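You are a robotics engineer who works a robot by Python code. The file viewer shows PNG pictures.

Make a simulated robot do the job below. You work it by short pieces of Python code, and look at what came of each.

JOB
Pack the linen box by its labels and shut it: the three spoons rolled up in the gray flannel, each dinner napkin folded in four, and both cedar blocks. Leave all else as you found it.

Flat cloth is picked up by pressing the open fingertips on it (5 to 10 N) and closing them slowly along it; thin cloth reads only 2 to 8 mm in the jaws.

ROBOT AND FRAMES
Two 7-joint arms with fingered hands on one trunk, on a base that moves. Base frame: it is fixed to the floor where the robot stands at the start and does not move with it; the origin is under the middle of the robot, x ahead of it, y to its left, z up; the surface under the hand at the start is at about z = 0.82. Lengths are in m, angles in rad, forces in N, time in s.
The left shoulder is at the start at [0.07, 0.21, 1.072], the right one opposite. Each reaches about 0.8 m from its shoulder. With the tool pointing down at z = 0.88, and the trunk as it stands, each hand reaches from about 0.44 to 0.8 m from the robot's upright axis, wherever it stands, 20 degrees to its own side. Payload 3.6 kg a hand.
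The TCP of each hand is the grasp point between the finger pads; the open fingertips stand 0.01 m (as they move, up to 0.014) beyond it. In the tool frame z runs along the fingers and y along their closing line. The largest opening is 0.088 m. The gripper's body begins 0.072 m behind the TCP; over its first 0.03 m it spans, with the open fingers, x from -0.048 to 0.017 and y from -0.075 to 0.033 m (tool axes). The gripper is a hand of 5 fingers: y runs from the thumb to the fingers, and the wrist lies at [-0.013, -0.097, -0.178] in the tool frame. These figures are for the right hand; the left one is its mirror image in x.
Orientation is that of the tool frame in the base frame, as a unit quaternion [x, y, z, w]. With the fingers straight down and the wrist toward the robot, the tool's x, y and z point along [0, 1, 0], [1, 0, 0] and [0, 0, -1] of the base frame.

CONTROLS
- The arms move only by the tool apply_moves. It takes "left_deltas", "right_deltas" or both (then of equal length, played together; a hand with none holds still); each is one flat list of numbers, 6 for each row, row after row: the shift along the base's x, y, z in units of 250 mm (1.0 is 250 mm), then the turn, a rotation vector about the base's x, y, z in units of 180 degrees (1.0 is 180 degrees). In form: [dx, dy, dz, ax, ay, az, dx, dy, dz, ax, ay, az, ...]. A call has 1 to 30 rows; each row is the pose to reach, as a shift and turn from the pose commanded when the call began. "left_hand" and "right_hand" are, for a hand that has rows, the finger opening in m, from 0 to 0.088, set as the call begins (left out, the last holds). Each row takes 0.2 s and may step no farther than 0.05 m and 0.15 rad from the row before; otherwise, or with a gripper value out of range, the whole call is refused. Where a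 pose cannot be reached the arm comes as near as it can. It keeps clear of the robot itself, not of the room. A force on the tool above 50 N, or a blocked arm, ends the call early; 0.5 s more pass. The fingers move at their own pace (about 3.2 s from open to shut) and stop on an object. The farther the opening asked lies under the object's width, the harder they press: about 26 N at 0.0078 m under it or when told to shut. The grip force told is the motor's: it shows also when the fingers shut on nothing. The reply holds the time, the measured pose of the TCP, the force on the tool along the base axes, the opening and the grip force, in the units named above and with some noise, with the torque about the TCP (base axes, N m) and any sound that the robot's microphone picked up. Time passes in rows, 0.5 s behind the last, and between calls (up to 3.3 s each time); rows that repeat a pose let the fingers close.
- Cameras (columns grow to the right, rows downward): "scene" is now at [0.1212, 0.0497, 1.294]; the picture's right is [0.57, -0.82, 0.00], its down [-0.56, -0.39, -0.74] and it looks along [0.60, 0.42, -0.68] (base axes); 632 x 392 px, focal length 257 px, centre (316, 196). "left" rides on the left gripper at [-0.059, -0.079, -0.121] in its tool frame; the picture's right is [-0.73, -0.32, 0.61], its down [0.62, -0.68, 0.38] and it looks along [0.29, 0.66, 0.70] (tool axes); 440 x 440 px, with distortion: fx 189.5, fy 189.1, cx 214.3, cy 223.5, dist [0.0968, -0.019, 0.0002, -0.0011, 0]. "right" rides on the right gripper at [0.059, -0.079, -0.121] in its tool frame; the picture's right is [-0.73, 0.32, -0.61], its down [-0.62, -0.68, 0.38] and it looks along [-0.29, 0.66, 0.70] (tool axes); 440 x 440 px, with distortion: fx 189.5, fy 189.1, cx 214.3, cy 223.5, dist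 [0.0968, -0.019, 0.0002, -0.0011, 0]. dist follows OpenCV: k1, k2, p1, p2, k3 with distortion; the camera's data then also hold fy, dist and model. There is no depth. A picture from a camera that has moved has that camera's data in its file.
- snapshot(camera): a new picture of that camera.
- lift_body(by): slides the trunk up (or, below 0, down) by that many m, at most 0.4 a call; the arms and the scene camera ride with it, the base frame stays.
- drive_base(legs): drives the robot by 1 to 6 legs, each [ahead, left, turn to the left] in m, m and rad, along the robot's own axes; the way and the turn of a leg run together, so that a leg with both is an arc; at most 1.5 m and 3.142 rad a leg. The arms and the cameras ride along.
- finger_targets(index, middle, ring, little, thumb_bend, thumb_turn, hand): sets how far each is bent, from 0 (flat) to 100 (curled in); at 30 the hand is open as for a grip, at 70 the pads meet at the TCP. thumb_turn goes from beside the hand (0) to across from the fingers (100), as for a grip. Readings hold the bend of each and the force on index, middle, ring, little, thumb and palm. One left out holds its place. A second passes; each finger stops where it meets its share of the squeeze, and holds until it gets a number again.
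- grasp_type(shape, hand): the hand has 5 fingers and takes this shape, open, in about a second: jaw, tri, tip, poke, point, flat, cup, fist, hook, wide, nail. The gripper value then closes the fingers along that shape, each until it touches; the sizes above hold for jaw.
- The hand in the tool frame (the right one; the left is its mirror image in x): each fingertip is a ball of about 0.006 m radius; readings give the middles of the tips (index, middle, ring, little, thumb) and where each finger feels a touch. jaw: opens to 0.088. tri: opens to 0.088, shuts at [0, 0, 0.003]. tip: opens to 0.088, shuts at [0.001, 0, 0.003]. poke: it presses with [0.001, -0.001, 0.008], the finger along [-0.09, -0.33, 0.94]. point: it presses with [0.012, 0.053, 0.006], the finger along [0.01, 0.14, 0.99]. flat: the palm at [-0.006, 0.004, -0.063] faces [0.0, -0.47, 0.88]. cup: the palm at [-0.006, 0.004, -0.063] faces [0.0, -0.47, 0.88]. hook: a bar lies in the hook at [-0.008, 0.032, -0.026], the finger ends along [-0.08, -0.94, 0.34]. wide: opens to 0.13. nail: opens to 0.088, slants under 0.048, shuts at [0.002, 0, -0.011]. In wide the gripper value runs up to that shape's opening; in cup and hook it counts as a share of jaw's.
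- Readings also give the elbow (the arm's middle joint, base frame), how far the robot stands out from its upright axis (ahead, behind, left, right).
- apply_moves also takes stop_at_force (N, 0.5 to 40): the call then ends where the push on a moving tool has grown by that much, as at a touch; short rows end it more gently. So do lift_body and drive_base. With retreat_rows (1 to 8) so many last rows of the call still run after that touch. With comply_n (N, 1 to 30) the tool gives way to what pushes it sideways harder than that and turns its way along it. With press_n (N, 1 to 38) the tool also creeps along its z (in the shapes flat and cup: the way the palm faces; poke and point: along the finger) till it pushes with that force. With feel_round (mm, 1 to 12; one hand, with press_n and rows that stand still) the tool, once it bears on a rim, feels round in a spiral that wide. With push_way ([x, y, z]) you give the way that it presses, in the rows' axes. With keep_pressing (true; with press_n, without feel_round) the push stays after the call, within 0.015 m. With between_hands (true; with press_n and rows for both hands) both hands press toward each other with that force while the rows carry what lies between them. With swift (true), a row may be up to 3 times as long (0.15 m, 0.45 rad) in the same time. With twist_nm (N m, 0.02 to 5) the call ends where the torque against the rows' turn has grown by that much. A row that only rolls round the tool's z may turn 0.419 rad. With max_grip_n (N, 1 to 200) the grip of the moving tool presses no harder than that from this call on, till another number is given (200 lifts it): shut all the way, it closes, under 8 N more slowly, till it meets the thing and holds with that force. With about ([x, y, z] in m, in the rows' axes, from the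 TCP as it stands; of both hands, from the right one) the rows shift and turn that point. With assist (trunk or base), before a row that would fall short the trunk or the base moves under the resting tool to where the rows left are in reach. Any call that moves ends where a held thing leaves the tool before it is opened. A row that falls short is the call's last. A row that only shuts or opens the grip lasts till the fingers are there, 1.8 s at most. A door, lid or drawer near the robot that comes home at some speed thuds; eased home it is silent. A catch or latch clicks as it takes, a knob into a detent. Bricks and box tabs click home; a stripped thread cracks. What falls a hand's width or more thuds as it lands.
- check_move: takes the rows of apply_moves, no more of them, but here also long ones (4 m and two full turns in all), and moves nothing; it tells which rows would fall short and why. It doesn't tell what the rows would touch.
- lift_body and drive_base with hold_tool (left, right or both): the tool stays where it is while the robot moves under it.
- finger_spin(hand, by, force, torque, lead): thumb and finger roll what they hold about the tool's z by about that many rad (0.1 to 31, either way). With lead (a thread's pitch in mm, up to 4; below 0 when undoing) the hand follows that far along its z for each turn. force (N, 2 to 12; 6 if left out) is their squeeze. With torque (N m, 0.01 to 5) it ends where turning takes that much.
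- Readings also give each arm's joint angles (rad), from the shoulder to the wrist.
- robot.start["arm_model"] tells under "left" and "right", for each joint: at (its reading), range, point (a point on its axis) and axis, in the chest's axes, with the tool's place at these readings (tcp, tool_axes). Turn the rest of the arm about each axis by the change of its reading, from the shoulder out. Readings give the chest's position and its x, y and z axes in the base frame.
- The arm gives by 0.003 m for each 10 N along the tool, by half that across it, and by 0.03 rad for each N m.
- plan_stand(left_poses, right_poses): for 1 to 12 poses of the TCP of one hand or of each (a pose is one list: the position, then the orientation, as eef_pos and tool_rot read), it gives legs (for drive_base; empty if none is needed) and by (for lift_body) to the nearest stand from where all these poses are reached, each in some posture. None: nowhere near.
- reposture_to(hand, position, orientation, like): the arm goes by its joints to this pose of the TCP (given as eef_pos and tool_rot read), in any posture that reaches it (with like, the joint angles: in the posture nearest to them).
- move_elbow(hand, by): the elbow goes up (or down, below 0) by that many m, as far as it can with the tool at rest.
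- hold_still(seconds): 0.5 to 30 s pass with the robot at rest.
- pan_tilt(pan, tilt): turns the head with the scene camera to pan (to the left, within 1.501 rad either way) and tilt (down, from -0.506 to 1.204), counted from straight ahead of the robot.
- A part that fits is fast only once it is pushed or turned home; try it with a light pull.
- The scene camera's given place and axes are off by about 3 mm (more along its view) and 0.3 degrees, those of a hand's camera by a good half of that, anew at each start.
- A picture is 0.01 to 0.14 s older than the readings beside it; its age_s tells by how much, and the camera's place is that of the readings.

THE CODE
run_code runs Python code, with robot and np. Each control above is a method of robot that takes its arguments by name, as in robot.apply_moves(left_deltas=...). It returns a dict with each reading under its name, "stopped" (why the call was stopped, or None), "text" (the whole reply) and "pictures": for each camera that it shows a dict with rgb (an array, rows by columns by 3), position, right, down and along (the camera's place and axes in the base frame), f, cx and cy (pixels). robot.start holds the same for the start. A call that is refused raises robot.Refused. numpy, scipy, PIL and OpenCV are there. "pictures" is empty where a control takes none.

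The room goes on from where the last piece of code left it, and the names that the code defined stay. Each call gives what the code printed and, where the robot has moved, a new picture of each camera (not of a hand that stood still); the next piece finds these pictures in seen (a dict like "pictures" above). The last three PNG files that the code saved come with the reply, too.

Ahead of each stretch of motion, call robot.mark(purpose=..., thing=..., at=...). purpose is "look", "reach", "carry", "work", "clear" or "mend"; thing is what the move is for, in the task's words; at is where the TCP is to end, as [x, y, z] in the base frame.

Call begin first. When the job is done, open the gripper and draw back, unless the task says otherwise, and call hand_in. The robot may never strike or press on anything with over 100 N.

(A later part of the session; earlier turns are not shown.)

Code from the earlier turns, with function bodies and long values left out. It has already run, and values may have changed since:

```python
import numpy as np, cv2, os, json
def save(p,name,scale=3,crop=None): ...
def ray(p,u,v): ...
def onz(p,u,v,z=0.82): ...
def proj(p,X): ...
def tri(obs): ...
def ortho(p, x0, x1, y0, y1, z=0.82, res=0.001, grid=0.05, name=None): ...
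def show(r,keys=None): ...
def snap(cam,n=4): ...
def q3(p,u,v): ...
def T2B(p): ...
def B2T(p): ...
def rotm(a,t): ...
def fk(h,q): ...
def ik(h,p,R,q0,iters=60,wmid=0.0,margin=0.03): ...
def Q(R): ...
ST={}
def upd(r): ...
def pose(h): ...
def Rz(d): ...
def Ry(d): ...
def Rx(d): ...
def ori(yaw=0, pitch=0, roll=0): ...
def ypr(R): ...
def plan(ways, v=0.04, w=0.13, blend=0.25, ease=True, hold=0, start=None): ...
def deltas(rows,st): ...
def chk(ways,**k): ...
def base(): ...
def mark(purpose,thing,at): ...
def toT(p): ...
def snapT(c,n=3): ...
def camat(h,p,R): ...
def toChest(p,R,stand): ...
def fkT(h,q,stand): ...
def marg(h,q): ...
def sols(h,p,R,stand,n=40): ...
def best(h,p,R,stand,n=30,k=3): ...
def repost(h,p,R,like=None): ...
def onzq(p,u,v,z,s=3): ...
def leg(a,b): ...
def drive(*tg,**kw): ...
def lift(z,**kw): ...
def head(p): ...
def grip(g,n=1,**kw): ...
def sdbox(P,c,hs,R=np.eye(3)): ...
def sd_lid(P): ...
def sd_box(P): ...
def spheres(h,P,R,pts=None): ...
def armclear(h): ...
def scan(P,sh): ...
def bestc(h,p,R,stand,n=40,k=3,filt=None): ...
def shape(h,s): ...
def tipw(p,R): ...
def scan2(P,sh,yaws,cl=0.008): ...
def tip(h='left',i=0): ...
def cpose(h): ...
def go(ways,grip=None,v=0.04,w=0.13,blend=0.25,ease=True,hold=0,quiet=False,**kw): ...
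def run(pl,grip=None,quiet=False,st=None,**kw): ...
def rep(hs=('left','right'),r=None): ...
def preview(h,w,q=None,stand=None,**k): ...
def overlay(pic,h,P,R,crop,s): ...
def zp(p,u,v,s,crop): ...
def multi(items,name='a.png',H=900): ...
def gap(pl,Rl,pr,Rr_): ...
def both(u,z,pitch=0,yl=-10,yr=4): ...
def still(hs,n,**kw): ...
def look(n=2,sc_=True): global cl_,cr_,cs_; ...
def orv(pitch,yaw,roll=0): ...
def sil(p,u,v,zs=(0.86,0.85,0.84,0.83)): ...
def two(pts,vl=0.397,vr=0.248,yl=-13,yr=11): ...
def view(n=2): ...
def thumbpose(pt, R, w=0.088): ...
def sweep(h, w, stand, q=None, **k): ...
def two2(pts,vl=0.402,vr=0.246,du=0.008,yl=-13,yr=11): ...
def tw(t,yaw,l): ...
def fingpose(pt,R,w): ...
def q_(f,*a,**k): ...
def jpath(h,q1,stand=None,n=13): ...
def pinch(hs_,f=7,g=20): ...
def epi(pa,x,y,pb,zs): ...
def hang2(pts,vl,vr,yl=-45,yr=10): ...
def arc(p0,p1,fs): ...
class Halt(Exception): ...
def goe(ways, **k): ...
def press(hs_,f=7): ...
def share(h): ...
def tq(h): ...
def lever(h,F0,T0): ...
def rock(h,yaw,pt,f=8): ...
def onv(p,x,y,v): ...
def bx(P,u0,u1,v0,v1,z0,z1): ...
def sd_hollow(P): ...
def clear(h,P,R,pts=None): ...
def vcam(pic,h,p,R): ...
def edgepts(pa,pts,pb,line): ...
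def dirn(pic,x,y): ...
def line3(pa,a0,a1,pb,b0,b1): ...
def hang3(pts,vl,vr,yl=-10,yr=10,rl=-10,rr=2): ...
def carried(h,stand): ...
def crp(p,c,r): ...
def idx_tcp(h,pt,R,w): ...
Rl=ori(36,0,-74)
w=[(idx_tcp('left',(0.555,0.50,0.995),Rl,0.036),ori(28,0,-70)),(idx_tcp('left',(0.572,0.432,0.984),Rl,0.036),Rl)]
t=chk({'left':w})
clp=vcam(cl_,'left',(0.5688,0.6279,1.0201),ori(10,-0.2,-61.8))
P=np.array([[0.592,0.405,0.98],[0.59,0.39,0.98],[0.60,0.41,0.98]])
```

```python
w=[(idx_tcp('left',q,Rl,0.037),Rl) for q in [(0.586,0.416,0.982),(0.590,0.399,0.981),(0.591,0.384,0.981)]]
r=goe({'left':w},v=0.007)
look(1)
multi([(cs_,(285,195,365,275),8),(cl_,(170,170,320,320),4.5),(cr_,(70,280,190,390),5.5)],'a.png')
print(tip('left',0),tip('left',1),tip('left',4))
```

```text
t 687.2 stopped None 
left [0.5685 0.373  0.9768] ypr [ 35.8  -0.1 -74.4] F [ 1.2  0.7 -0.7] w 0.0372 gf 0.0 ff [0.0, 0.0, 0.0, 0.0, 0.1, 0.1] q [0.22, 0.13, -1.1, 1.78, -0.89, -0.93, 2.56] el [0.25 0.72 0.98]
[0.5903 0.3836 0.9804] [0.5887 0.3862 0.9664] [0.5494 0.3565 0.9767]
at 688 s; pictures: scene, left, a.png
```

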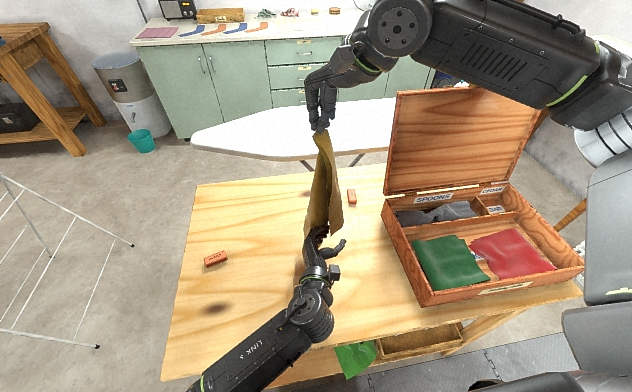

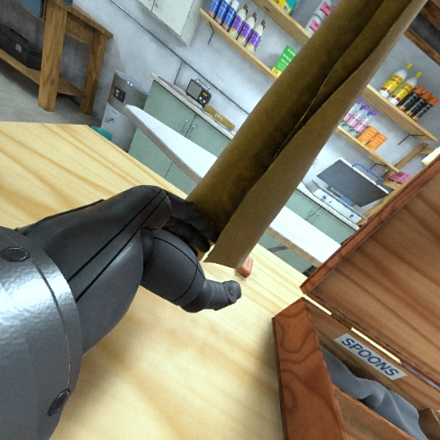

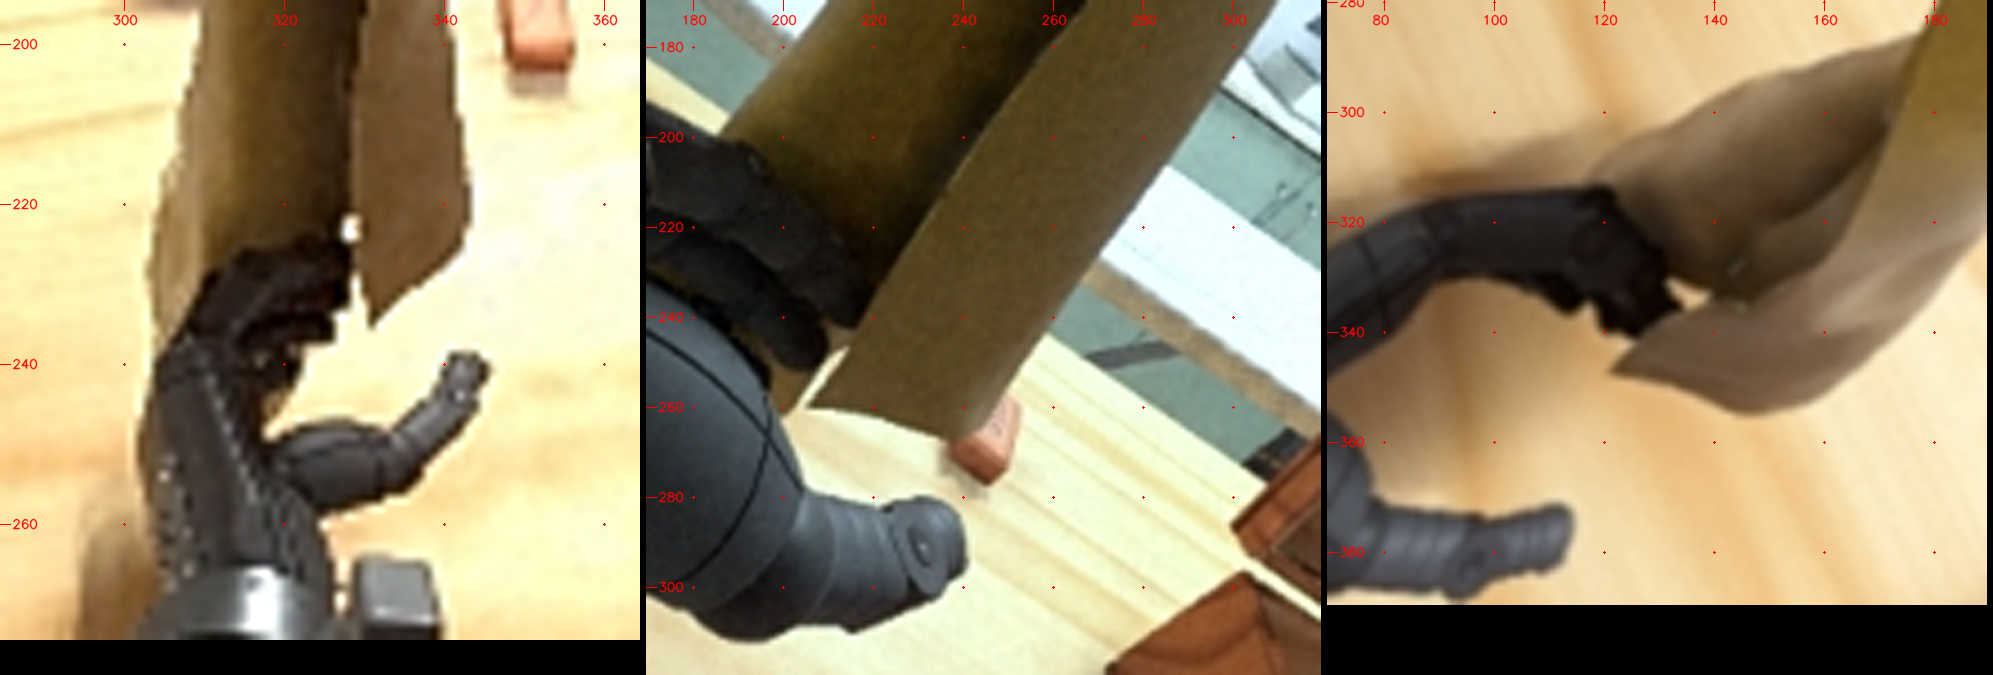

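```python
import inspect
look(3)
c=(0.575,0.375,0.97)
multi([(cs_,crp(cs_,c,50),6),(cl_,(110,150,330,370),3)],'a.png')
multi([(cr_,crp(cr_,c,60),6),(cs_,(200,0,460,330),2.5)],'b.png')
print(pose('left')[0],[np.round(tip('left',i),3) for i in range(5)])
print(proj(cl_,np.array([tip('left',i) for i in range(5)])))
print(proj(cs_,np.array([tip('left',i) for i in range(5)])))
print(proj(cr_,np.array([tip('left',i) for i in range(5)])))
```

```text
[0.5685 0.373  0.9768] [array([0.59 , 0.384, 0.98 ]), array([0.589, 0.386, 0.966]), array([0.585, 0.392, 0.954]), array([0.578, 0.403, 0.945]), array([0.549, 0.356, 0.977])]
[[216.3264 236.4222]
 [205.4356 245.9488]
 [192.5925 253.9139]
 [175.1332 257.3283]
 [234.0638 288.908 ]]
[[329.6422 227.7308]
 [328.5207 231.7371]
 [326.5373 236.2568]
 [322.4075 241.1139]
 [344.6145 241.1227]]
[[130.114  338.7437]
 [127.0398 338.5507]
 [122.1563 337.7889]
 [114.5887 334.7046]
 [109.2763 378.2045]]
at 688 s; pictures: a.png, b.png
```

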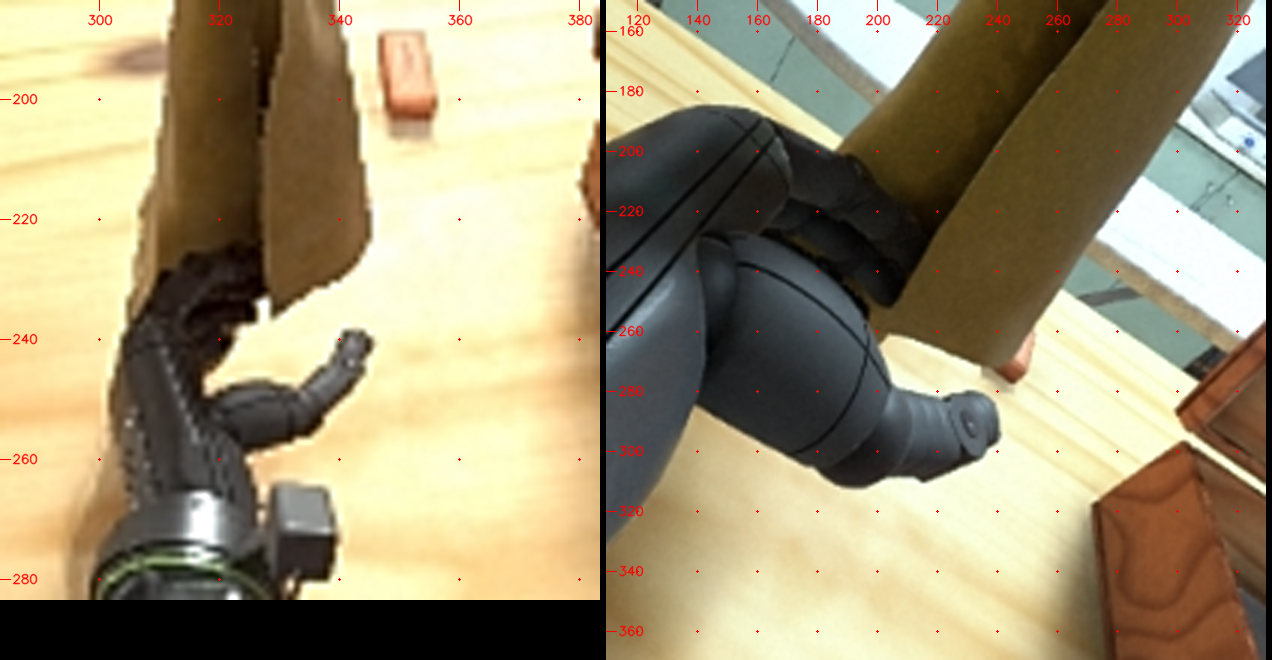

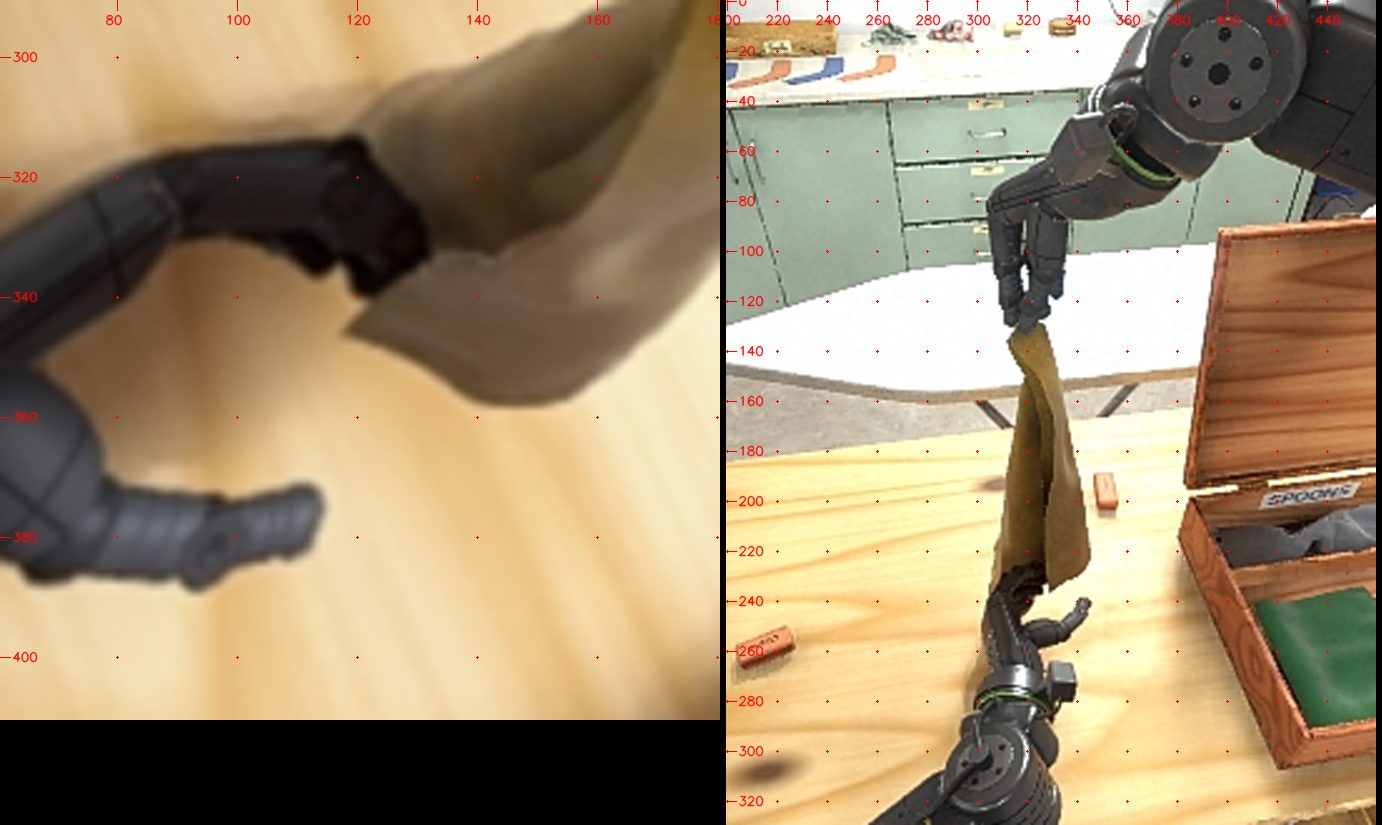

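```python
B,e=tri([(cs_,328.5,235.7),(cl_,196.5,260.5),(cr_,118,346)]);print(B,e)
p,R=pose('left');print('B in tool',R.T@(B-p));print(R)
E,e=tri([(cs_,340,229),(cl_,243,272),(cr_,143,358)]);print(E,e,R.T@(E-p))
print(np.round(ST['left_fingertips'],3))
print(pose('right'))
```

```text
[0.5767 0.3865 0.9598] [0.004395324920366917, 0.0025229192833015513, 0.0024626472389064854]
B in tool [ 0.018   0.0146 -0.0013]
[[-0.1576  0.8105  0.5641]
 [ 0.2188  0.5857 -0.7804]
 [-0.963   0.0004 -0.2697]]
[0.5963 0.3467 0.9605] [0.008235844586477154, 0.0066812370585807, 0.002502750548688334] [0.0055 0.0071 0.0407]
[[-0.005  0.024  0.003]
 [ 0.01   0.024  0.004]
 [ 0.024  0.024  0.001]
 [ 0.036  0.026 -0.009]
 [-0.    -0.025  0.002]]
(array([0.62  , 0.4087, 1.245 ]), array([[-0.4932,  0.8654, -0.0885],
       [ 0.8526,  0.5011,  0.1485],
       [ 0.1728, -0.0022, -0.9849]]))
at 688 s; pictures: none, as the robot has not moved
```

```python
p,R=pose('left')
tg=p+R@np.array([0.001,0.0,0.015])
mark('reach','yellow dinner napkin',tg)
r=goe({'left':[(tg,R)]},v=0.012)
look(2)
B,e=None,None
c=(0.575,0.375,0.97)
multi([(cs_,crp(cs_,c,40),5),(cl_,(140,180,300,340),2.5),(cr_,crp(cr_,c,50),4)],'a.png')
```

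```text
t 689.4 stopped None 
left [0.5771 0.3607 0.972 ] ypr [ 35.8  -0.1 -74.4] F [ 1.5  0.6 -0.3] w 0.0372 gf 0.1 ff [0.0, 0.0, 0.1, 0.0, 0.0, 0.0] q [0.24, 0.08, -1.1, 1.71, -0.91, -0.91, 2.58] el [0.26 0.71 0.98]
at 690 s; pictures: scene, left, a.png
```

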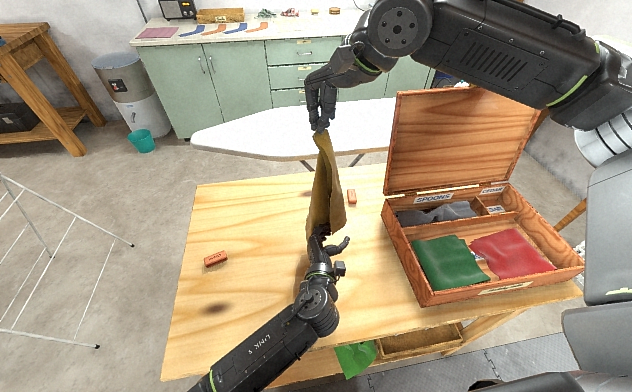

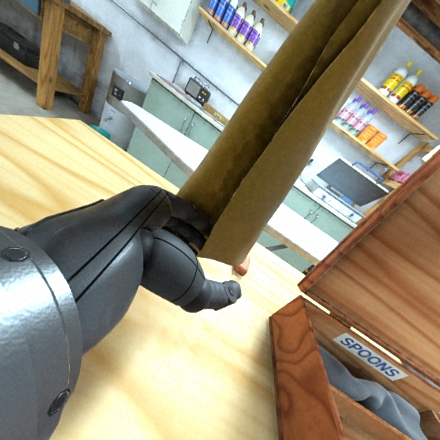

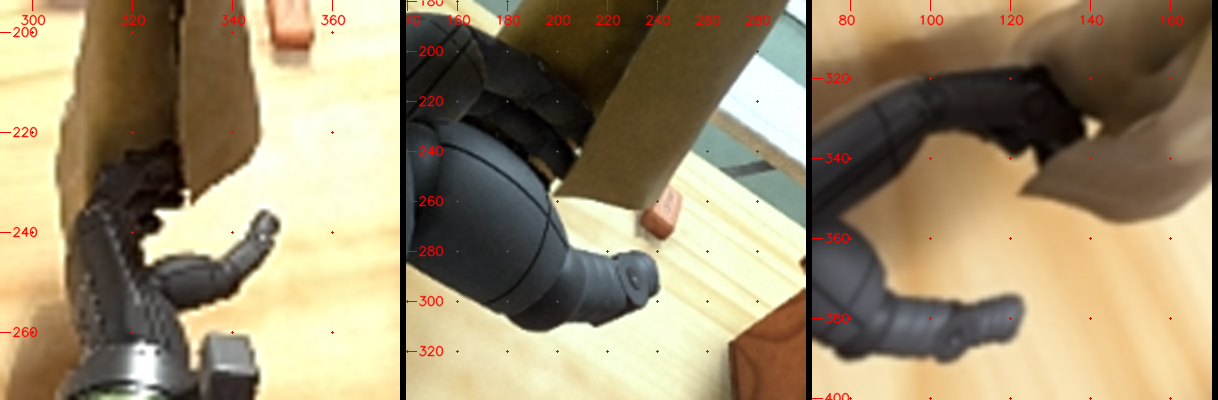

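```python
B,e=tri([(cs_,331.3,234.5),(cl_,197.5,258),(cr_,122,349)]);print(B,e)
p,R=pose('left');print('B in tool',R.T@(B-p))
for ob in ([(cs_,331.3,234.5),(cl_,197.5,258)],[(cl_,197.5,258),(cr_,122,349)]):
    b,e=tri(ob);print(b,e,R.T@(b-p))
pts=np.array([tip('left',i) for i in range(5)]+[p+R@np.array([0,0,0.003])])
for c_ in (cs_,cl_,cr_): print(np.round(proj(c_,pts),1).tolist())
c=(0.585,0.37,0.97)
multi([(cs_,crp(cs_,c,30),8),(cl_,(160,200,260,300),5),(cr_,crp(cr_,c,35),6)],'a.png')
```

```text
[0.5792 0.3779 0.9611] [0.004216661057861122, 0.002796273064472274, 0.00169525057904008]
B in tool [ 0.0139  0.0118 -0.0094]
[0.5918 0.3757 0.948 ] [0.0020599739884852686, 0.0020599739884853206] [0.024  0.0207 0.003 ]
[0.5776 0.3766 0.96  ] [0.0006887836984498511, 0.0006887836984498434] [ 0.015   0.0097 -0.0089]
[[333.7, 225.3], [332.6, 229.3], [330.6, 233.8], [326.5, 238.6], [348.6, 238.4], [340.7, 232.3]]
[[217.0, 235.8], [206.1, 245.3], [193.3, 253.3], [175.8, 256.7], [234.9, 288.1], [222.6, 260.3]]
[[138.3, 342.0], [135.0, 341.7], [130.1, 340.9], [122.6, 337.8], [118.9, 380.9], [128.9, 359.7]]
at 690 s; pictures: a.png
```

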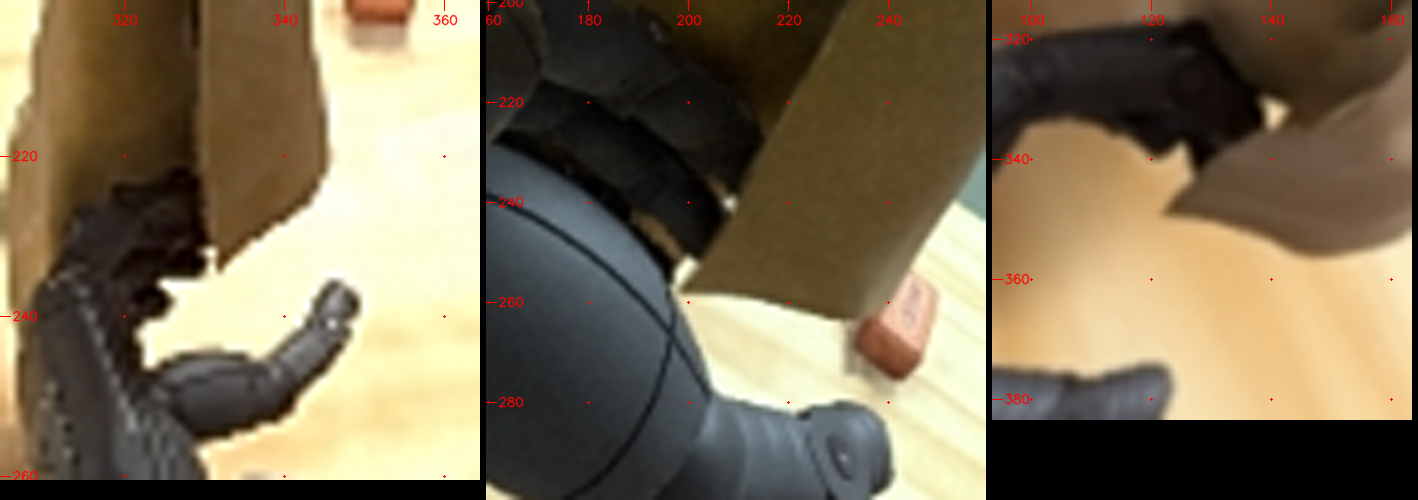

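```python
p,R=pose('left')
tg=p+R@np.array([-0.004,0.004,0.001])
mark('reach','yellow dinner napkin',tg)
r=run({'left':[(p+(tg-p)*0.5,R),(tg,R),(tg,R),(tg,R)]},grip={'left':0},max_grip_n=12)
r=grip({'left':0},n=1,max_grip_n=12)
look(2)
c=(0.585,0.37,0.97)
multi([(cs_,crp(cs_,c,30),8),(cl_,(160,200,280,320),4),(cr_,crp(cr_,c,35),6)],'a.png')
```

```text
t 691.3 stopped None 
left [0.5814 0.3614 0.9759] ypr [ 35.8  -0.1 -74.4] F [ 1.3  0.3 -0.7] w 0.0079 gf 0.1 ff [0.1, 0.0, 0.0, 0.1, 0.0, 0.0] q [0.24, 0.08, -1.09, 1.71, -0.89, -0.91, 2.57] el [0.26 0.71 0.98]
t 692.2 stopped None 
left [0.5814 0.3614 0.9758] ypr [ 35.8  -0.1 -74.4] F [ 1.2  0.5 -0.9] w 0.0 gf 12.5 ff [0.0, 0.1, 0.0, 0.1, 0.1, 0.0] q [0.24, 0.08, -1.09, 1.71, -0.89, -0.91, 2.57] el [0.26 0.71 0.98]
at 693 s; pictures: scene, left, a.png
```

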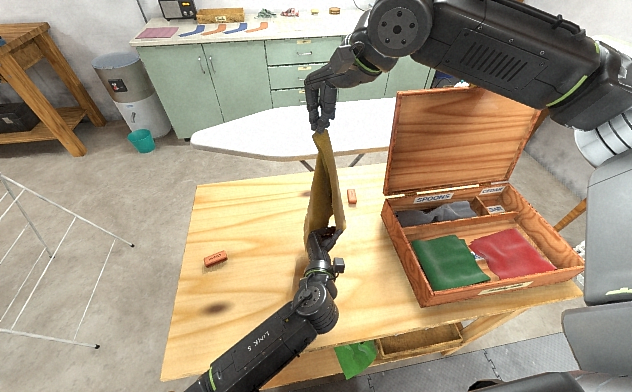

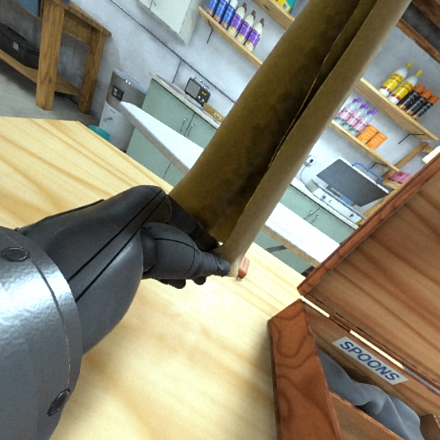

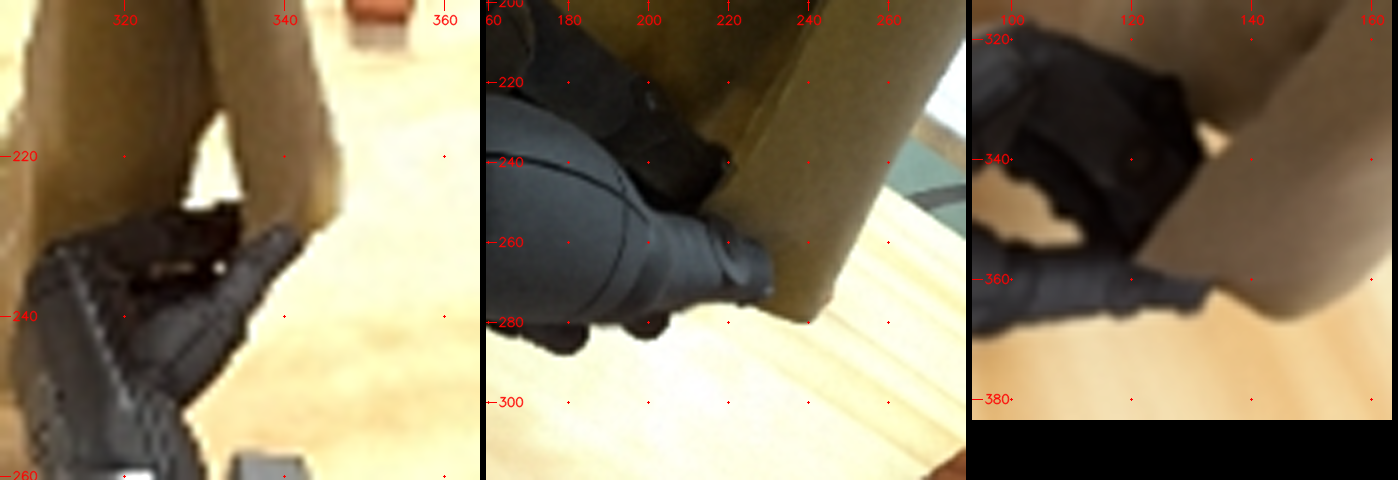

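```python
def un(x): x=np.array(x,float);return x/np.linalg.norm(x)
PR=[(0.618,0.403,1.245),(0.60,0.385,1.23),(0.565,0.37,1.195),(0.54,0.365,1.165)]
DD=[(-0.38,0.0,-0.92),(-0.40,0.50,-0.77),(-0.2,0.88,-0.43),(0,1,0)]
LL=[0.262,0.252,0.248,0.245]
RLs=[ori(30,0,-68),ori(14,0,-50),ori(0,0,-28),ori(-10,0,-10)]
RRs=[ori(28,0,10),ori(22,0,8),ori(15,0,5),ori(10,0,2)]
W={'right':[(np.array(p),R) for p,R in zip(PR,RRs)],'left':[(np.array(p)+un(d)*l,R) for p,d,l,R in zip(PR,DD,LL,RLs)]}
print([np.round(x[0],3) for x in W['left']])
chk(W,v=0.03)
pl=plan(W,v=0.03)
print([round(float(np.linalg.norm(a[0]-b[0])),3) for a,b in zip(pl['left'],pl['right'])])
print([round(float(gap(a[0],a[1],b[0],b[1])),3) for a,b in zip(pl['left'],pl['right'])])
for h in W: print(sweep(h,[pose(h)]+W[h],base()))
```

```text
[array([0.518, 0.403, 1.003]), array([0.499, 0.511, 1.036]), array([0.515, 0.588, 1.088]), array([0.54 , 0.61 , 1.165])]
every row is in reach
left fingertips at the last pose, as now bent (base frame): [[0.473, 0.665, 1.162], [0.471, 0.676, 1.16], [0.467, 0.69, 1.161], [0.47, 0.704, 1.169], [0.464, 0.668, 1.161]]
right fingertips at the last pose, as now bent (base frame): [[0.495, 0.429, 1.162], [0.499, 0.417, 1.16], [0.499, 0.402, 1.164], [0.505, 0.39, 1.174], [0.487, 0.421, 1.162]]
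[0.272, 0.265, 0.26, 0.254, 0.249, 0.248, 0.247, 0.244, 0.24, 0.242, 0.242, 0.239, 0.241, 0.245]
[0.2, 0.205, 0.211, 0.211, 0.21, 0.213, 0.217, 0.204, 0.189, 0.177, 0.162, 0.145, 0.132, 0.129]
(np.float64(0.0001), np.float64(0.04), np.float64(0.243), array([ 1.8 ,  0.97, -1.58,  2.35,  1.2 , -1.37,  1.28]))
(np.float64(0.0028), np.float64(0.03), np.float64(0.181), array([ 1.51,  0.96, -1.27,  2.33,  1.17, -1.38,  1.25]))
at 694 s; pictures: scene
```

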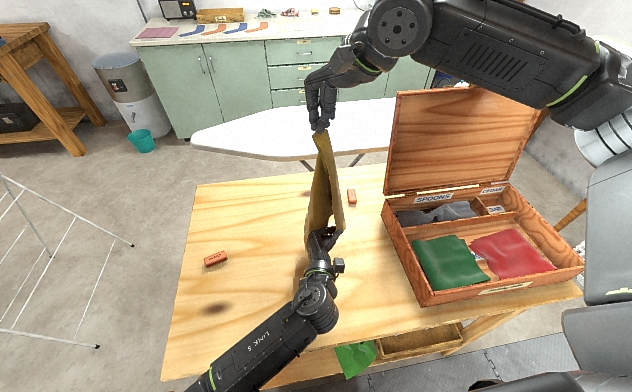

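```python
mark('work','yellow dinner napkin',W['left'][-1][0])
r=go(W,v=0.03)
look(2)
multi([(cs_,(130,60,480,392),2.5)],'a.png')
multi([(cl_,(100,120,400,420),2.2),(cr_,(40,120,340,420),2.2)],'b.png')
```

```text
t 697.2 stopped None 
right [0.5396 0.3665 1.1655] ypr [10.2  0.1  1.9] F [0.5 1.6 0.5] w 0.0 gf 12.0 ff [0.1, 0.0, 0.1, 0.0, 0.2, 0.0] q [2.05, 0.96, -1.84, 2.38, 1.23, -1.24, 1.35] el [0.36 0.05 1.36]
left [0.5403 0.6116 1.1651] ypr [-10.   -0.1  -9.9] F [-0.3 -1.   0.3] w 0.0 gf 12.1 ff [0.0, 0.0, 0.1, 0.0, 0.0, 0.0] q [1.48, 0.97, -1.25, 2.36, 1.16, -1.4, 1.26] el [0.37 0.94 1.27]
at 698 s; pictures: scene, right, left, a.png, b.png
```

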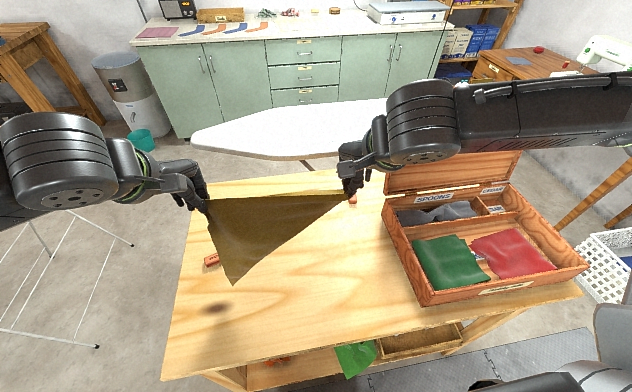

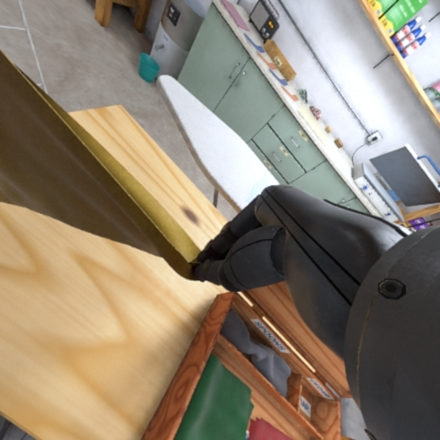

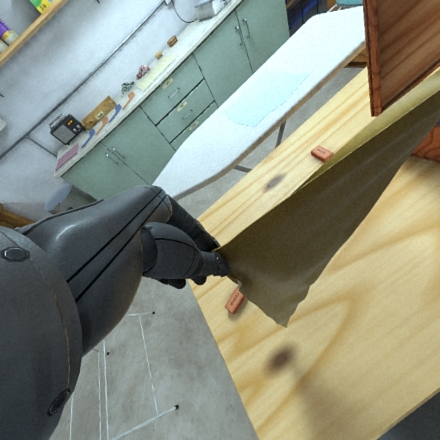

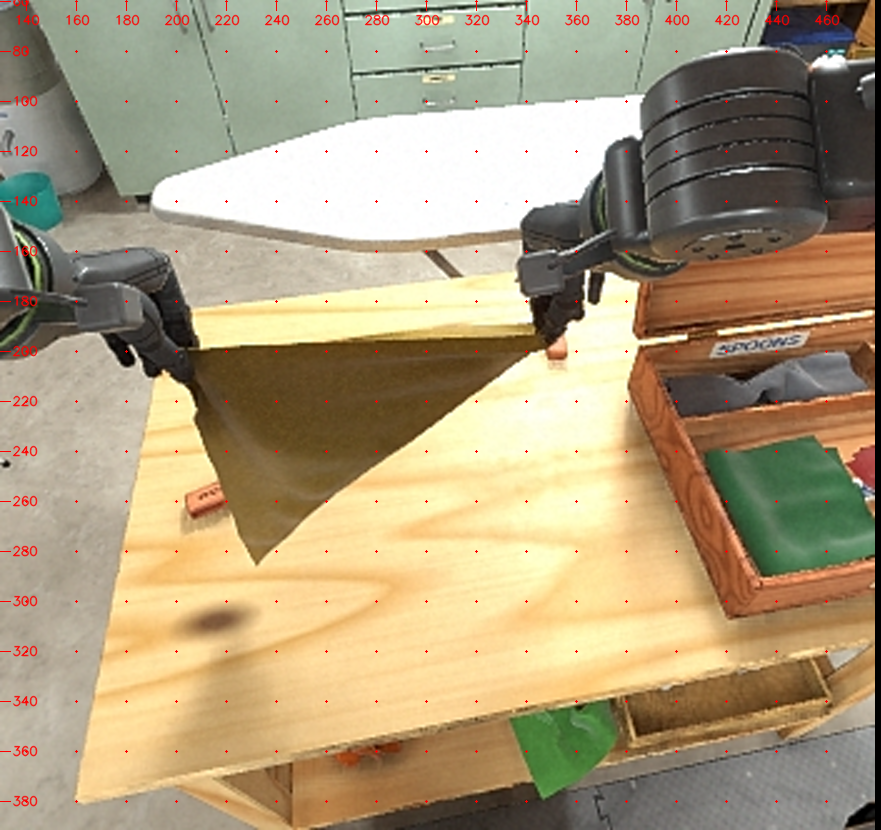

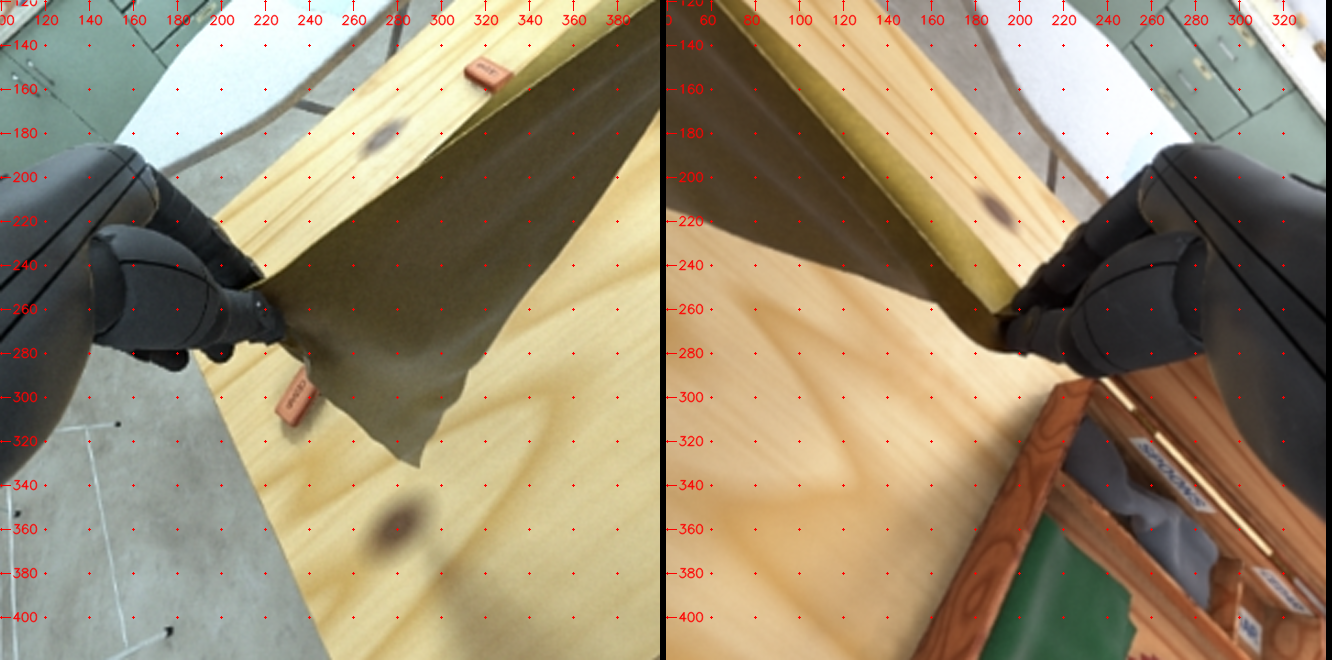

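```python
look(4)
def gam(p,g=0.55):
    q=dict(p);q['rgb']=(255*(p['rgb']/255.)**g).astype(np.uint8);return q
multi([(gam(cl_),(190,180,320,340),5),(gam(cr_),(0,20,130,180),5)],'a.png')
multi([(gam(cs_),(190,175,360,295),7)],'b.png')
```

```text
at 698 s; pictures: a.png, b.png
```

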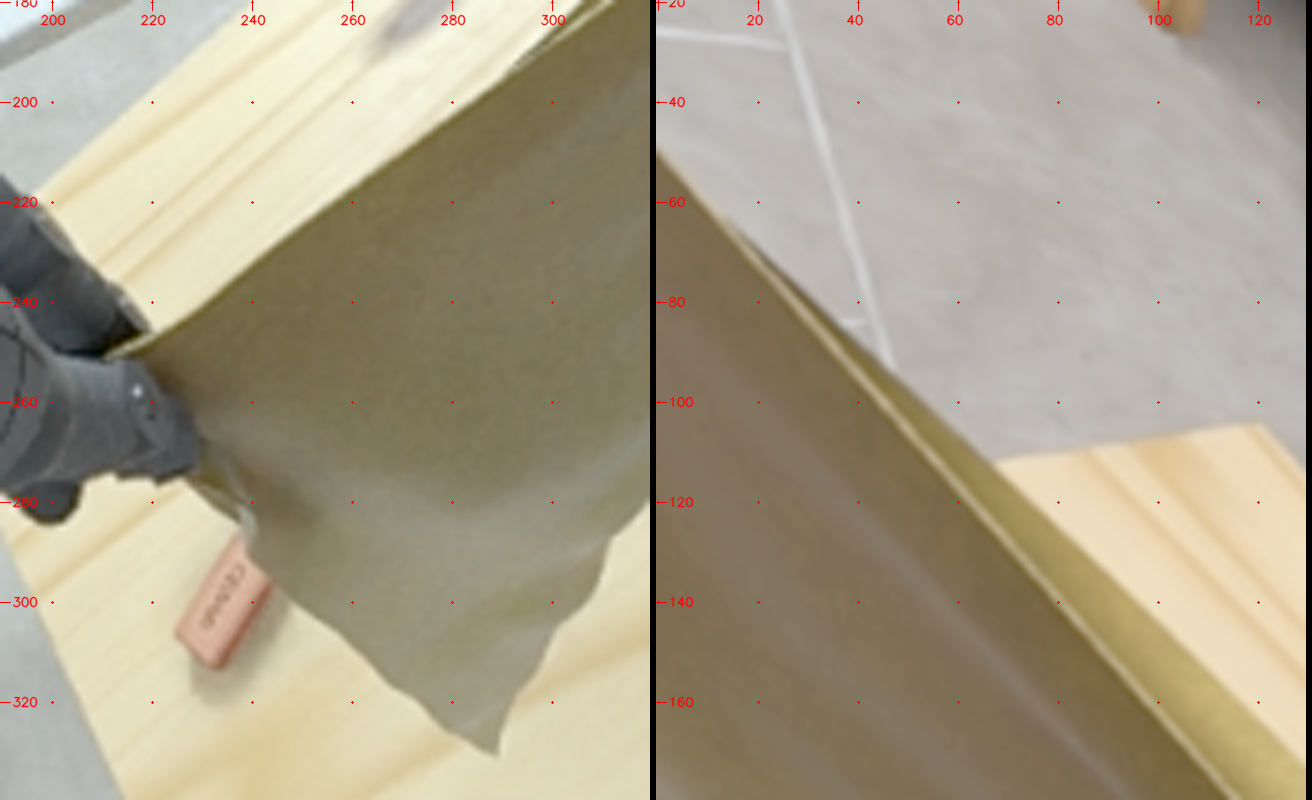

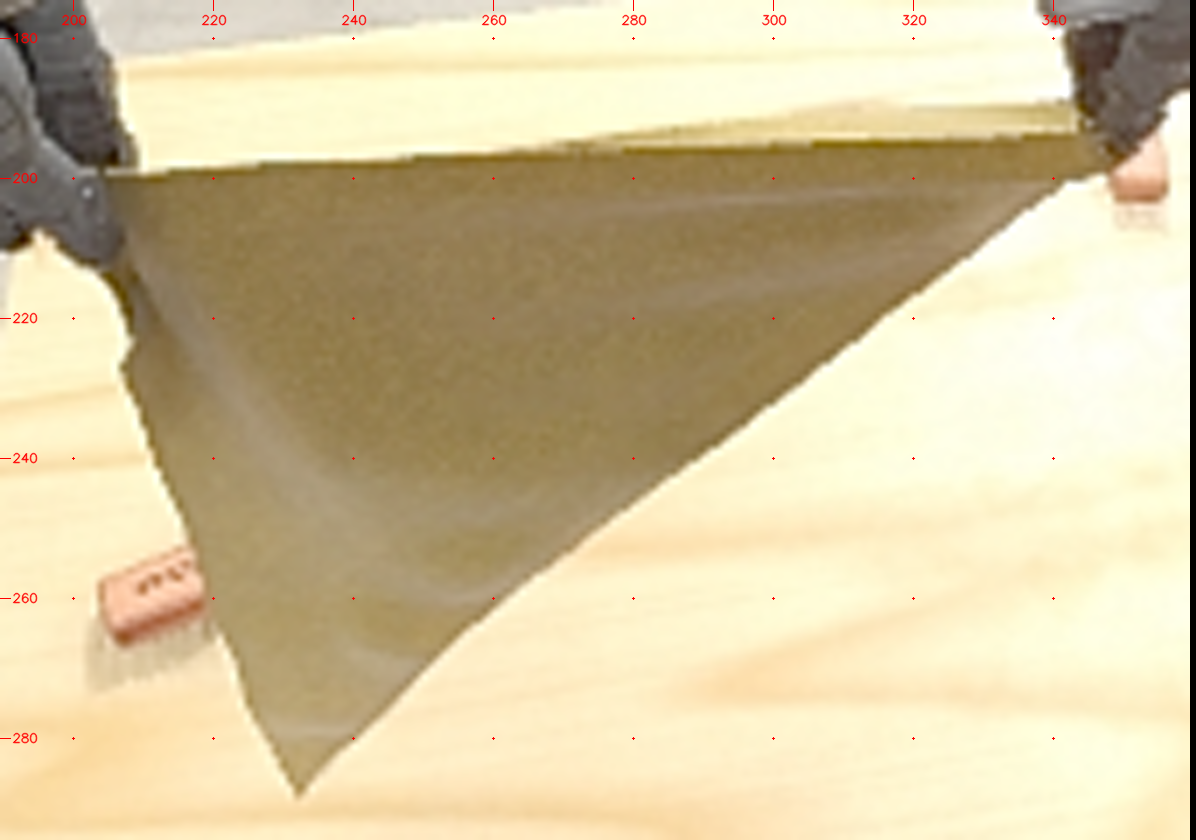

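```python
W={'right':[((0.548,0.387,1.09),ori(2,0,24)),((0.56,0.445,1.022),ori(-10,0,50)),((0.578,0.512,0.987),ori(-20,0,72))],
   'left':[((0.555,0.60,1.205),ori(-15,0,-8)),((0.578,0.572,1.232),ori(-21,0,-5)),((0.595,0.552,1.24),ori(-25,0,-2))]}
chk(W,v=0.03)
pl=plan(W,v=0.03)
print([round(float(np.linalg.norm(a[0]-b[0])),3) for a,b in zip(pl['left'],pl['right'])])
print([round(float(gap(a[0],a[1],b[0],b[1])),3) for a,b in zip(pl['left'],pl['right'])])
for h in W: print(sweep(h,[pose(h)]+W[h],base()))
```

```text
every row is in reach
left fingertips at the last pose, as now bent (base frame): [[0.534, 0.611, 1.236], [0.535, 0.623, 1.236], [0.534, 0.637, 1.239], [0.54, 0.648, 1.249], [0.525, 0.617, 1.236]]
right fingertips at the last pose, as now bent (base frame): [[0.519, 0.577, 0.989], [0.517, 0.576, 0.977], [0.512, 0.568, 0.965], [0.511, 0.554, 0.956], [0.509, 0.578, 0.984]]
[0.241, 0.236, 0.237, 0.238, 0.236, 0.236, 0.239, 0.243, 0.245, 0.248, 0.253, 0.257]
[0.132, 0.14, 0.154, 0.167, 0.176, 0.183, 0.181, 0.18, 0.181, 0.183, 0.187, 0.191]
(np.float64(0.0001), np.float64(0.07), np.float64(0.129), array([ 0.77,  0.71, -1.53,  2.02, -0.57, -0.81,  2.93]))
(np.float64(0.0001), np.float64(0.03), np.float64(0.405), array([ 1.77,  0.67, -1.35,  1.95,  1.38, -1.38,  0.89]))
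at 698 s; pictures: scene
```

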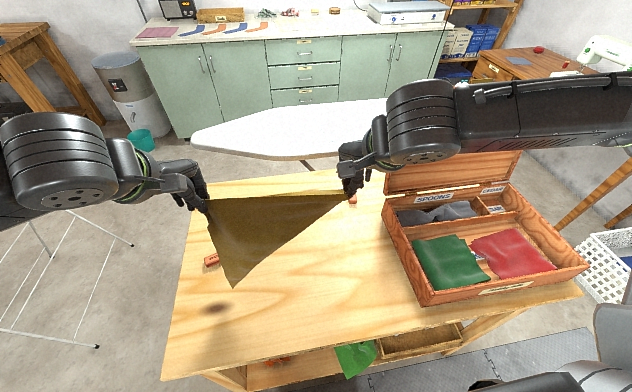

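```python
W['right'][-1]=((0.578,0.512,0.987),ori(-18,0,68))
mark('mend','yellow dinner napkin',W['right'][-1][0])
r=go(W,v=0.03)
look(2)
c=pose('right')[0]
multi([(gam(cs_),crp(cs_,c+[0,0,0.05],90),3.6),(gam(cr_),(90,130,330,370),2.6)],'a.png')
multi([(gam(cl_),(130,170,370,410),3)],'b.png')
```

```text
t 700.9 stopped None 
right [0.5766 0.5112 0.9871] ypr [-18.4   0.6  67.9] F [1.1 1.2 6.3] w 0.0 gf 12.2 ff [0.1, 0.0, 0.0, 0.0, 0.1, 0.0] q [0.68, 0.72, -1.42, 2.05, -0.45, -0.76, 2.72] el [0.34 0.11 1.09]
left [0.5953 0.5519 1.2385] ypr [-24.7  -0.   -2.1] F [-0.6  0.1 -3.9] w 0.0 gf 12.0 ff [0.0, 0.1, 0.1, 0.0, 0.0, 0.0] q [1.99, 0.69, -1.62, 1.99, 1.46, -1.2, 0.95] el [0.41 0.88 1.38]
at 702 s; pictures: scene, right, left, a.png, b.png
```

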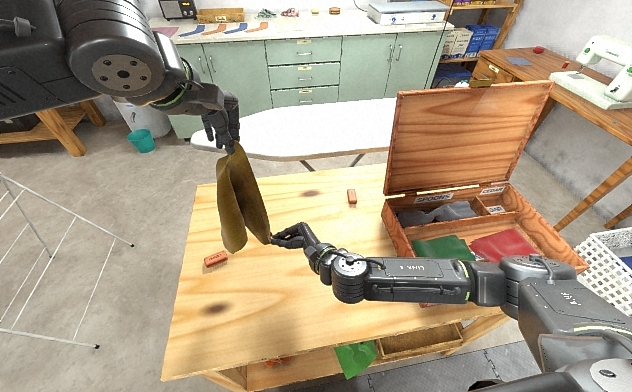

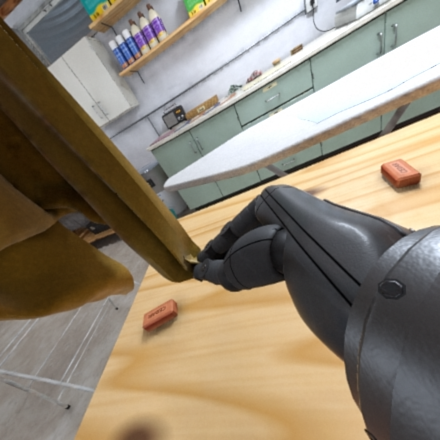

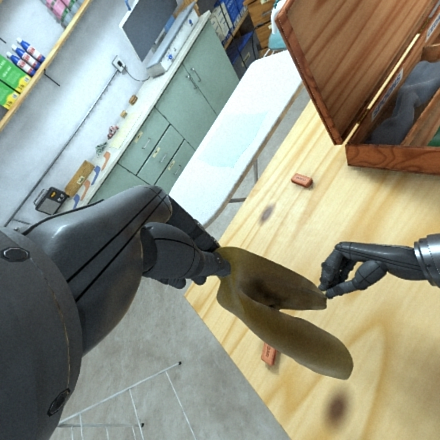

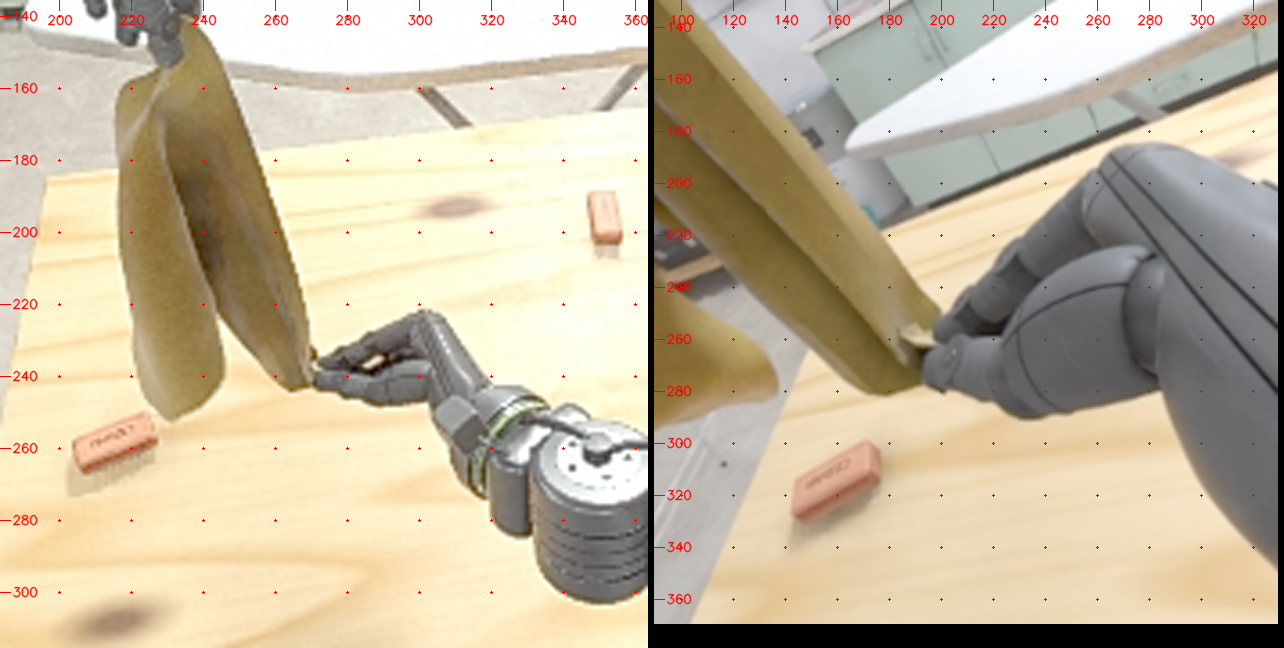

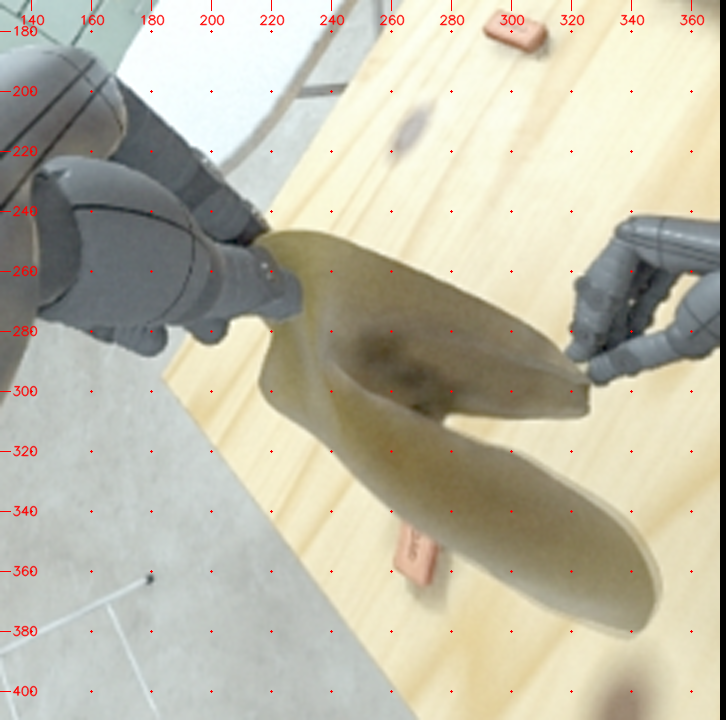

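```python
look(4)
print(tri([(cs_,232,252),(cl_,338,381)]))
multi([(gam(cs_,0.5),(200,120,290,260),6.4),(gam(cr_,0.45),(0,0,220,340),2.6)],'a.png')
multi([(gam(cl_,0.6),(190,220,370,400),5)],'b.png')
```

```text
(array([0.5139, 0.5958, 1.0603]), [0.0015635048821258, 0.0015635048821258735])
at 703 s; pictures: a.png, b.png
```

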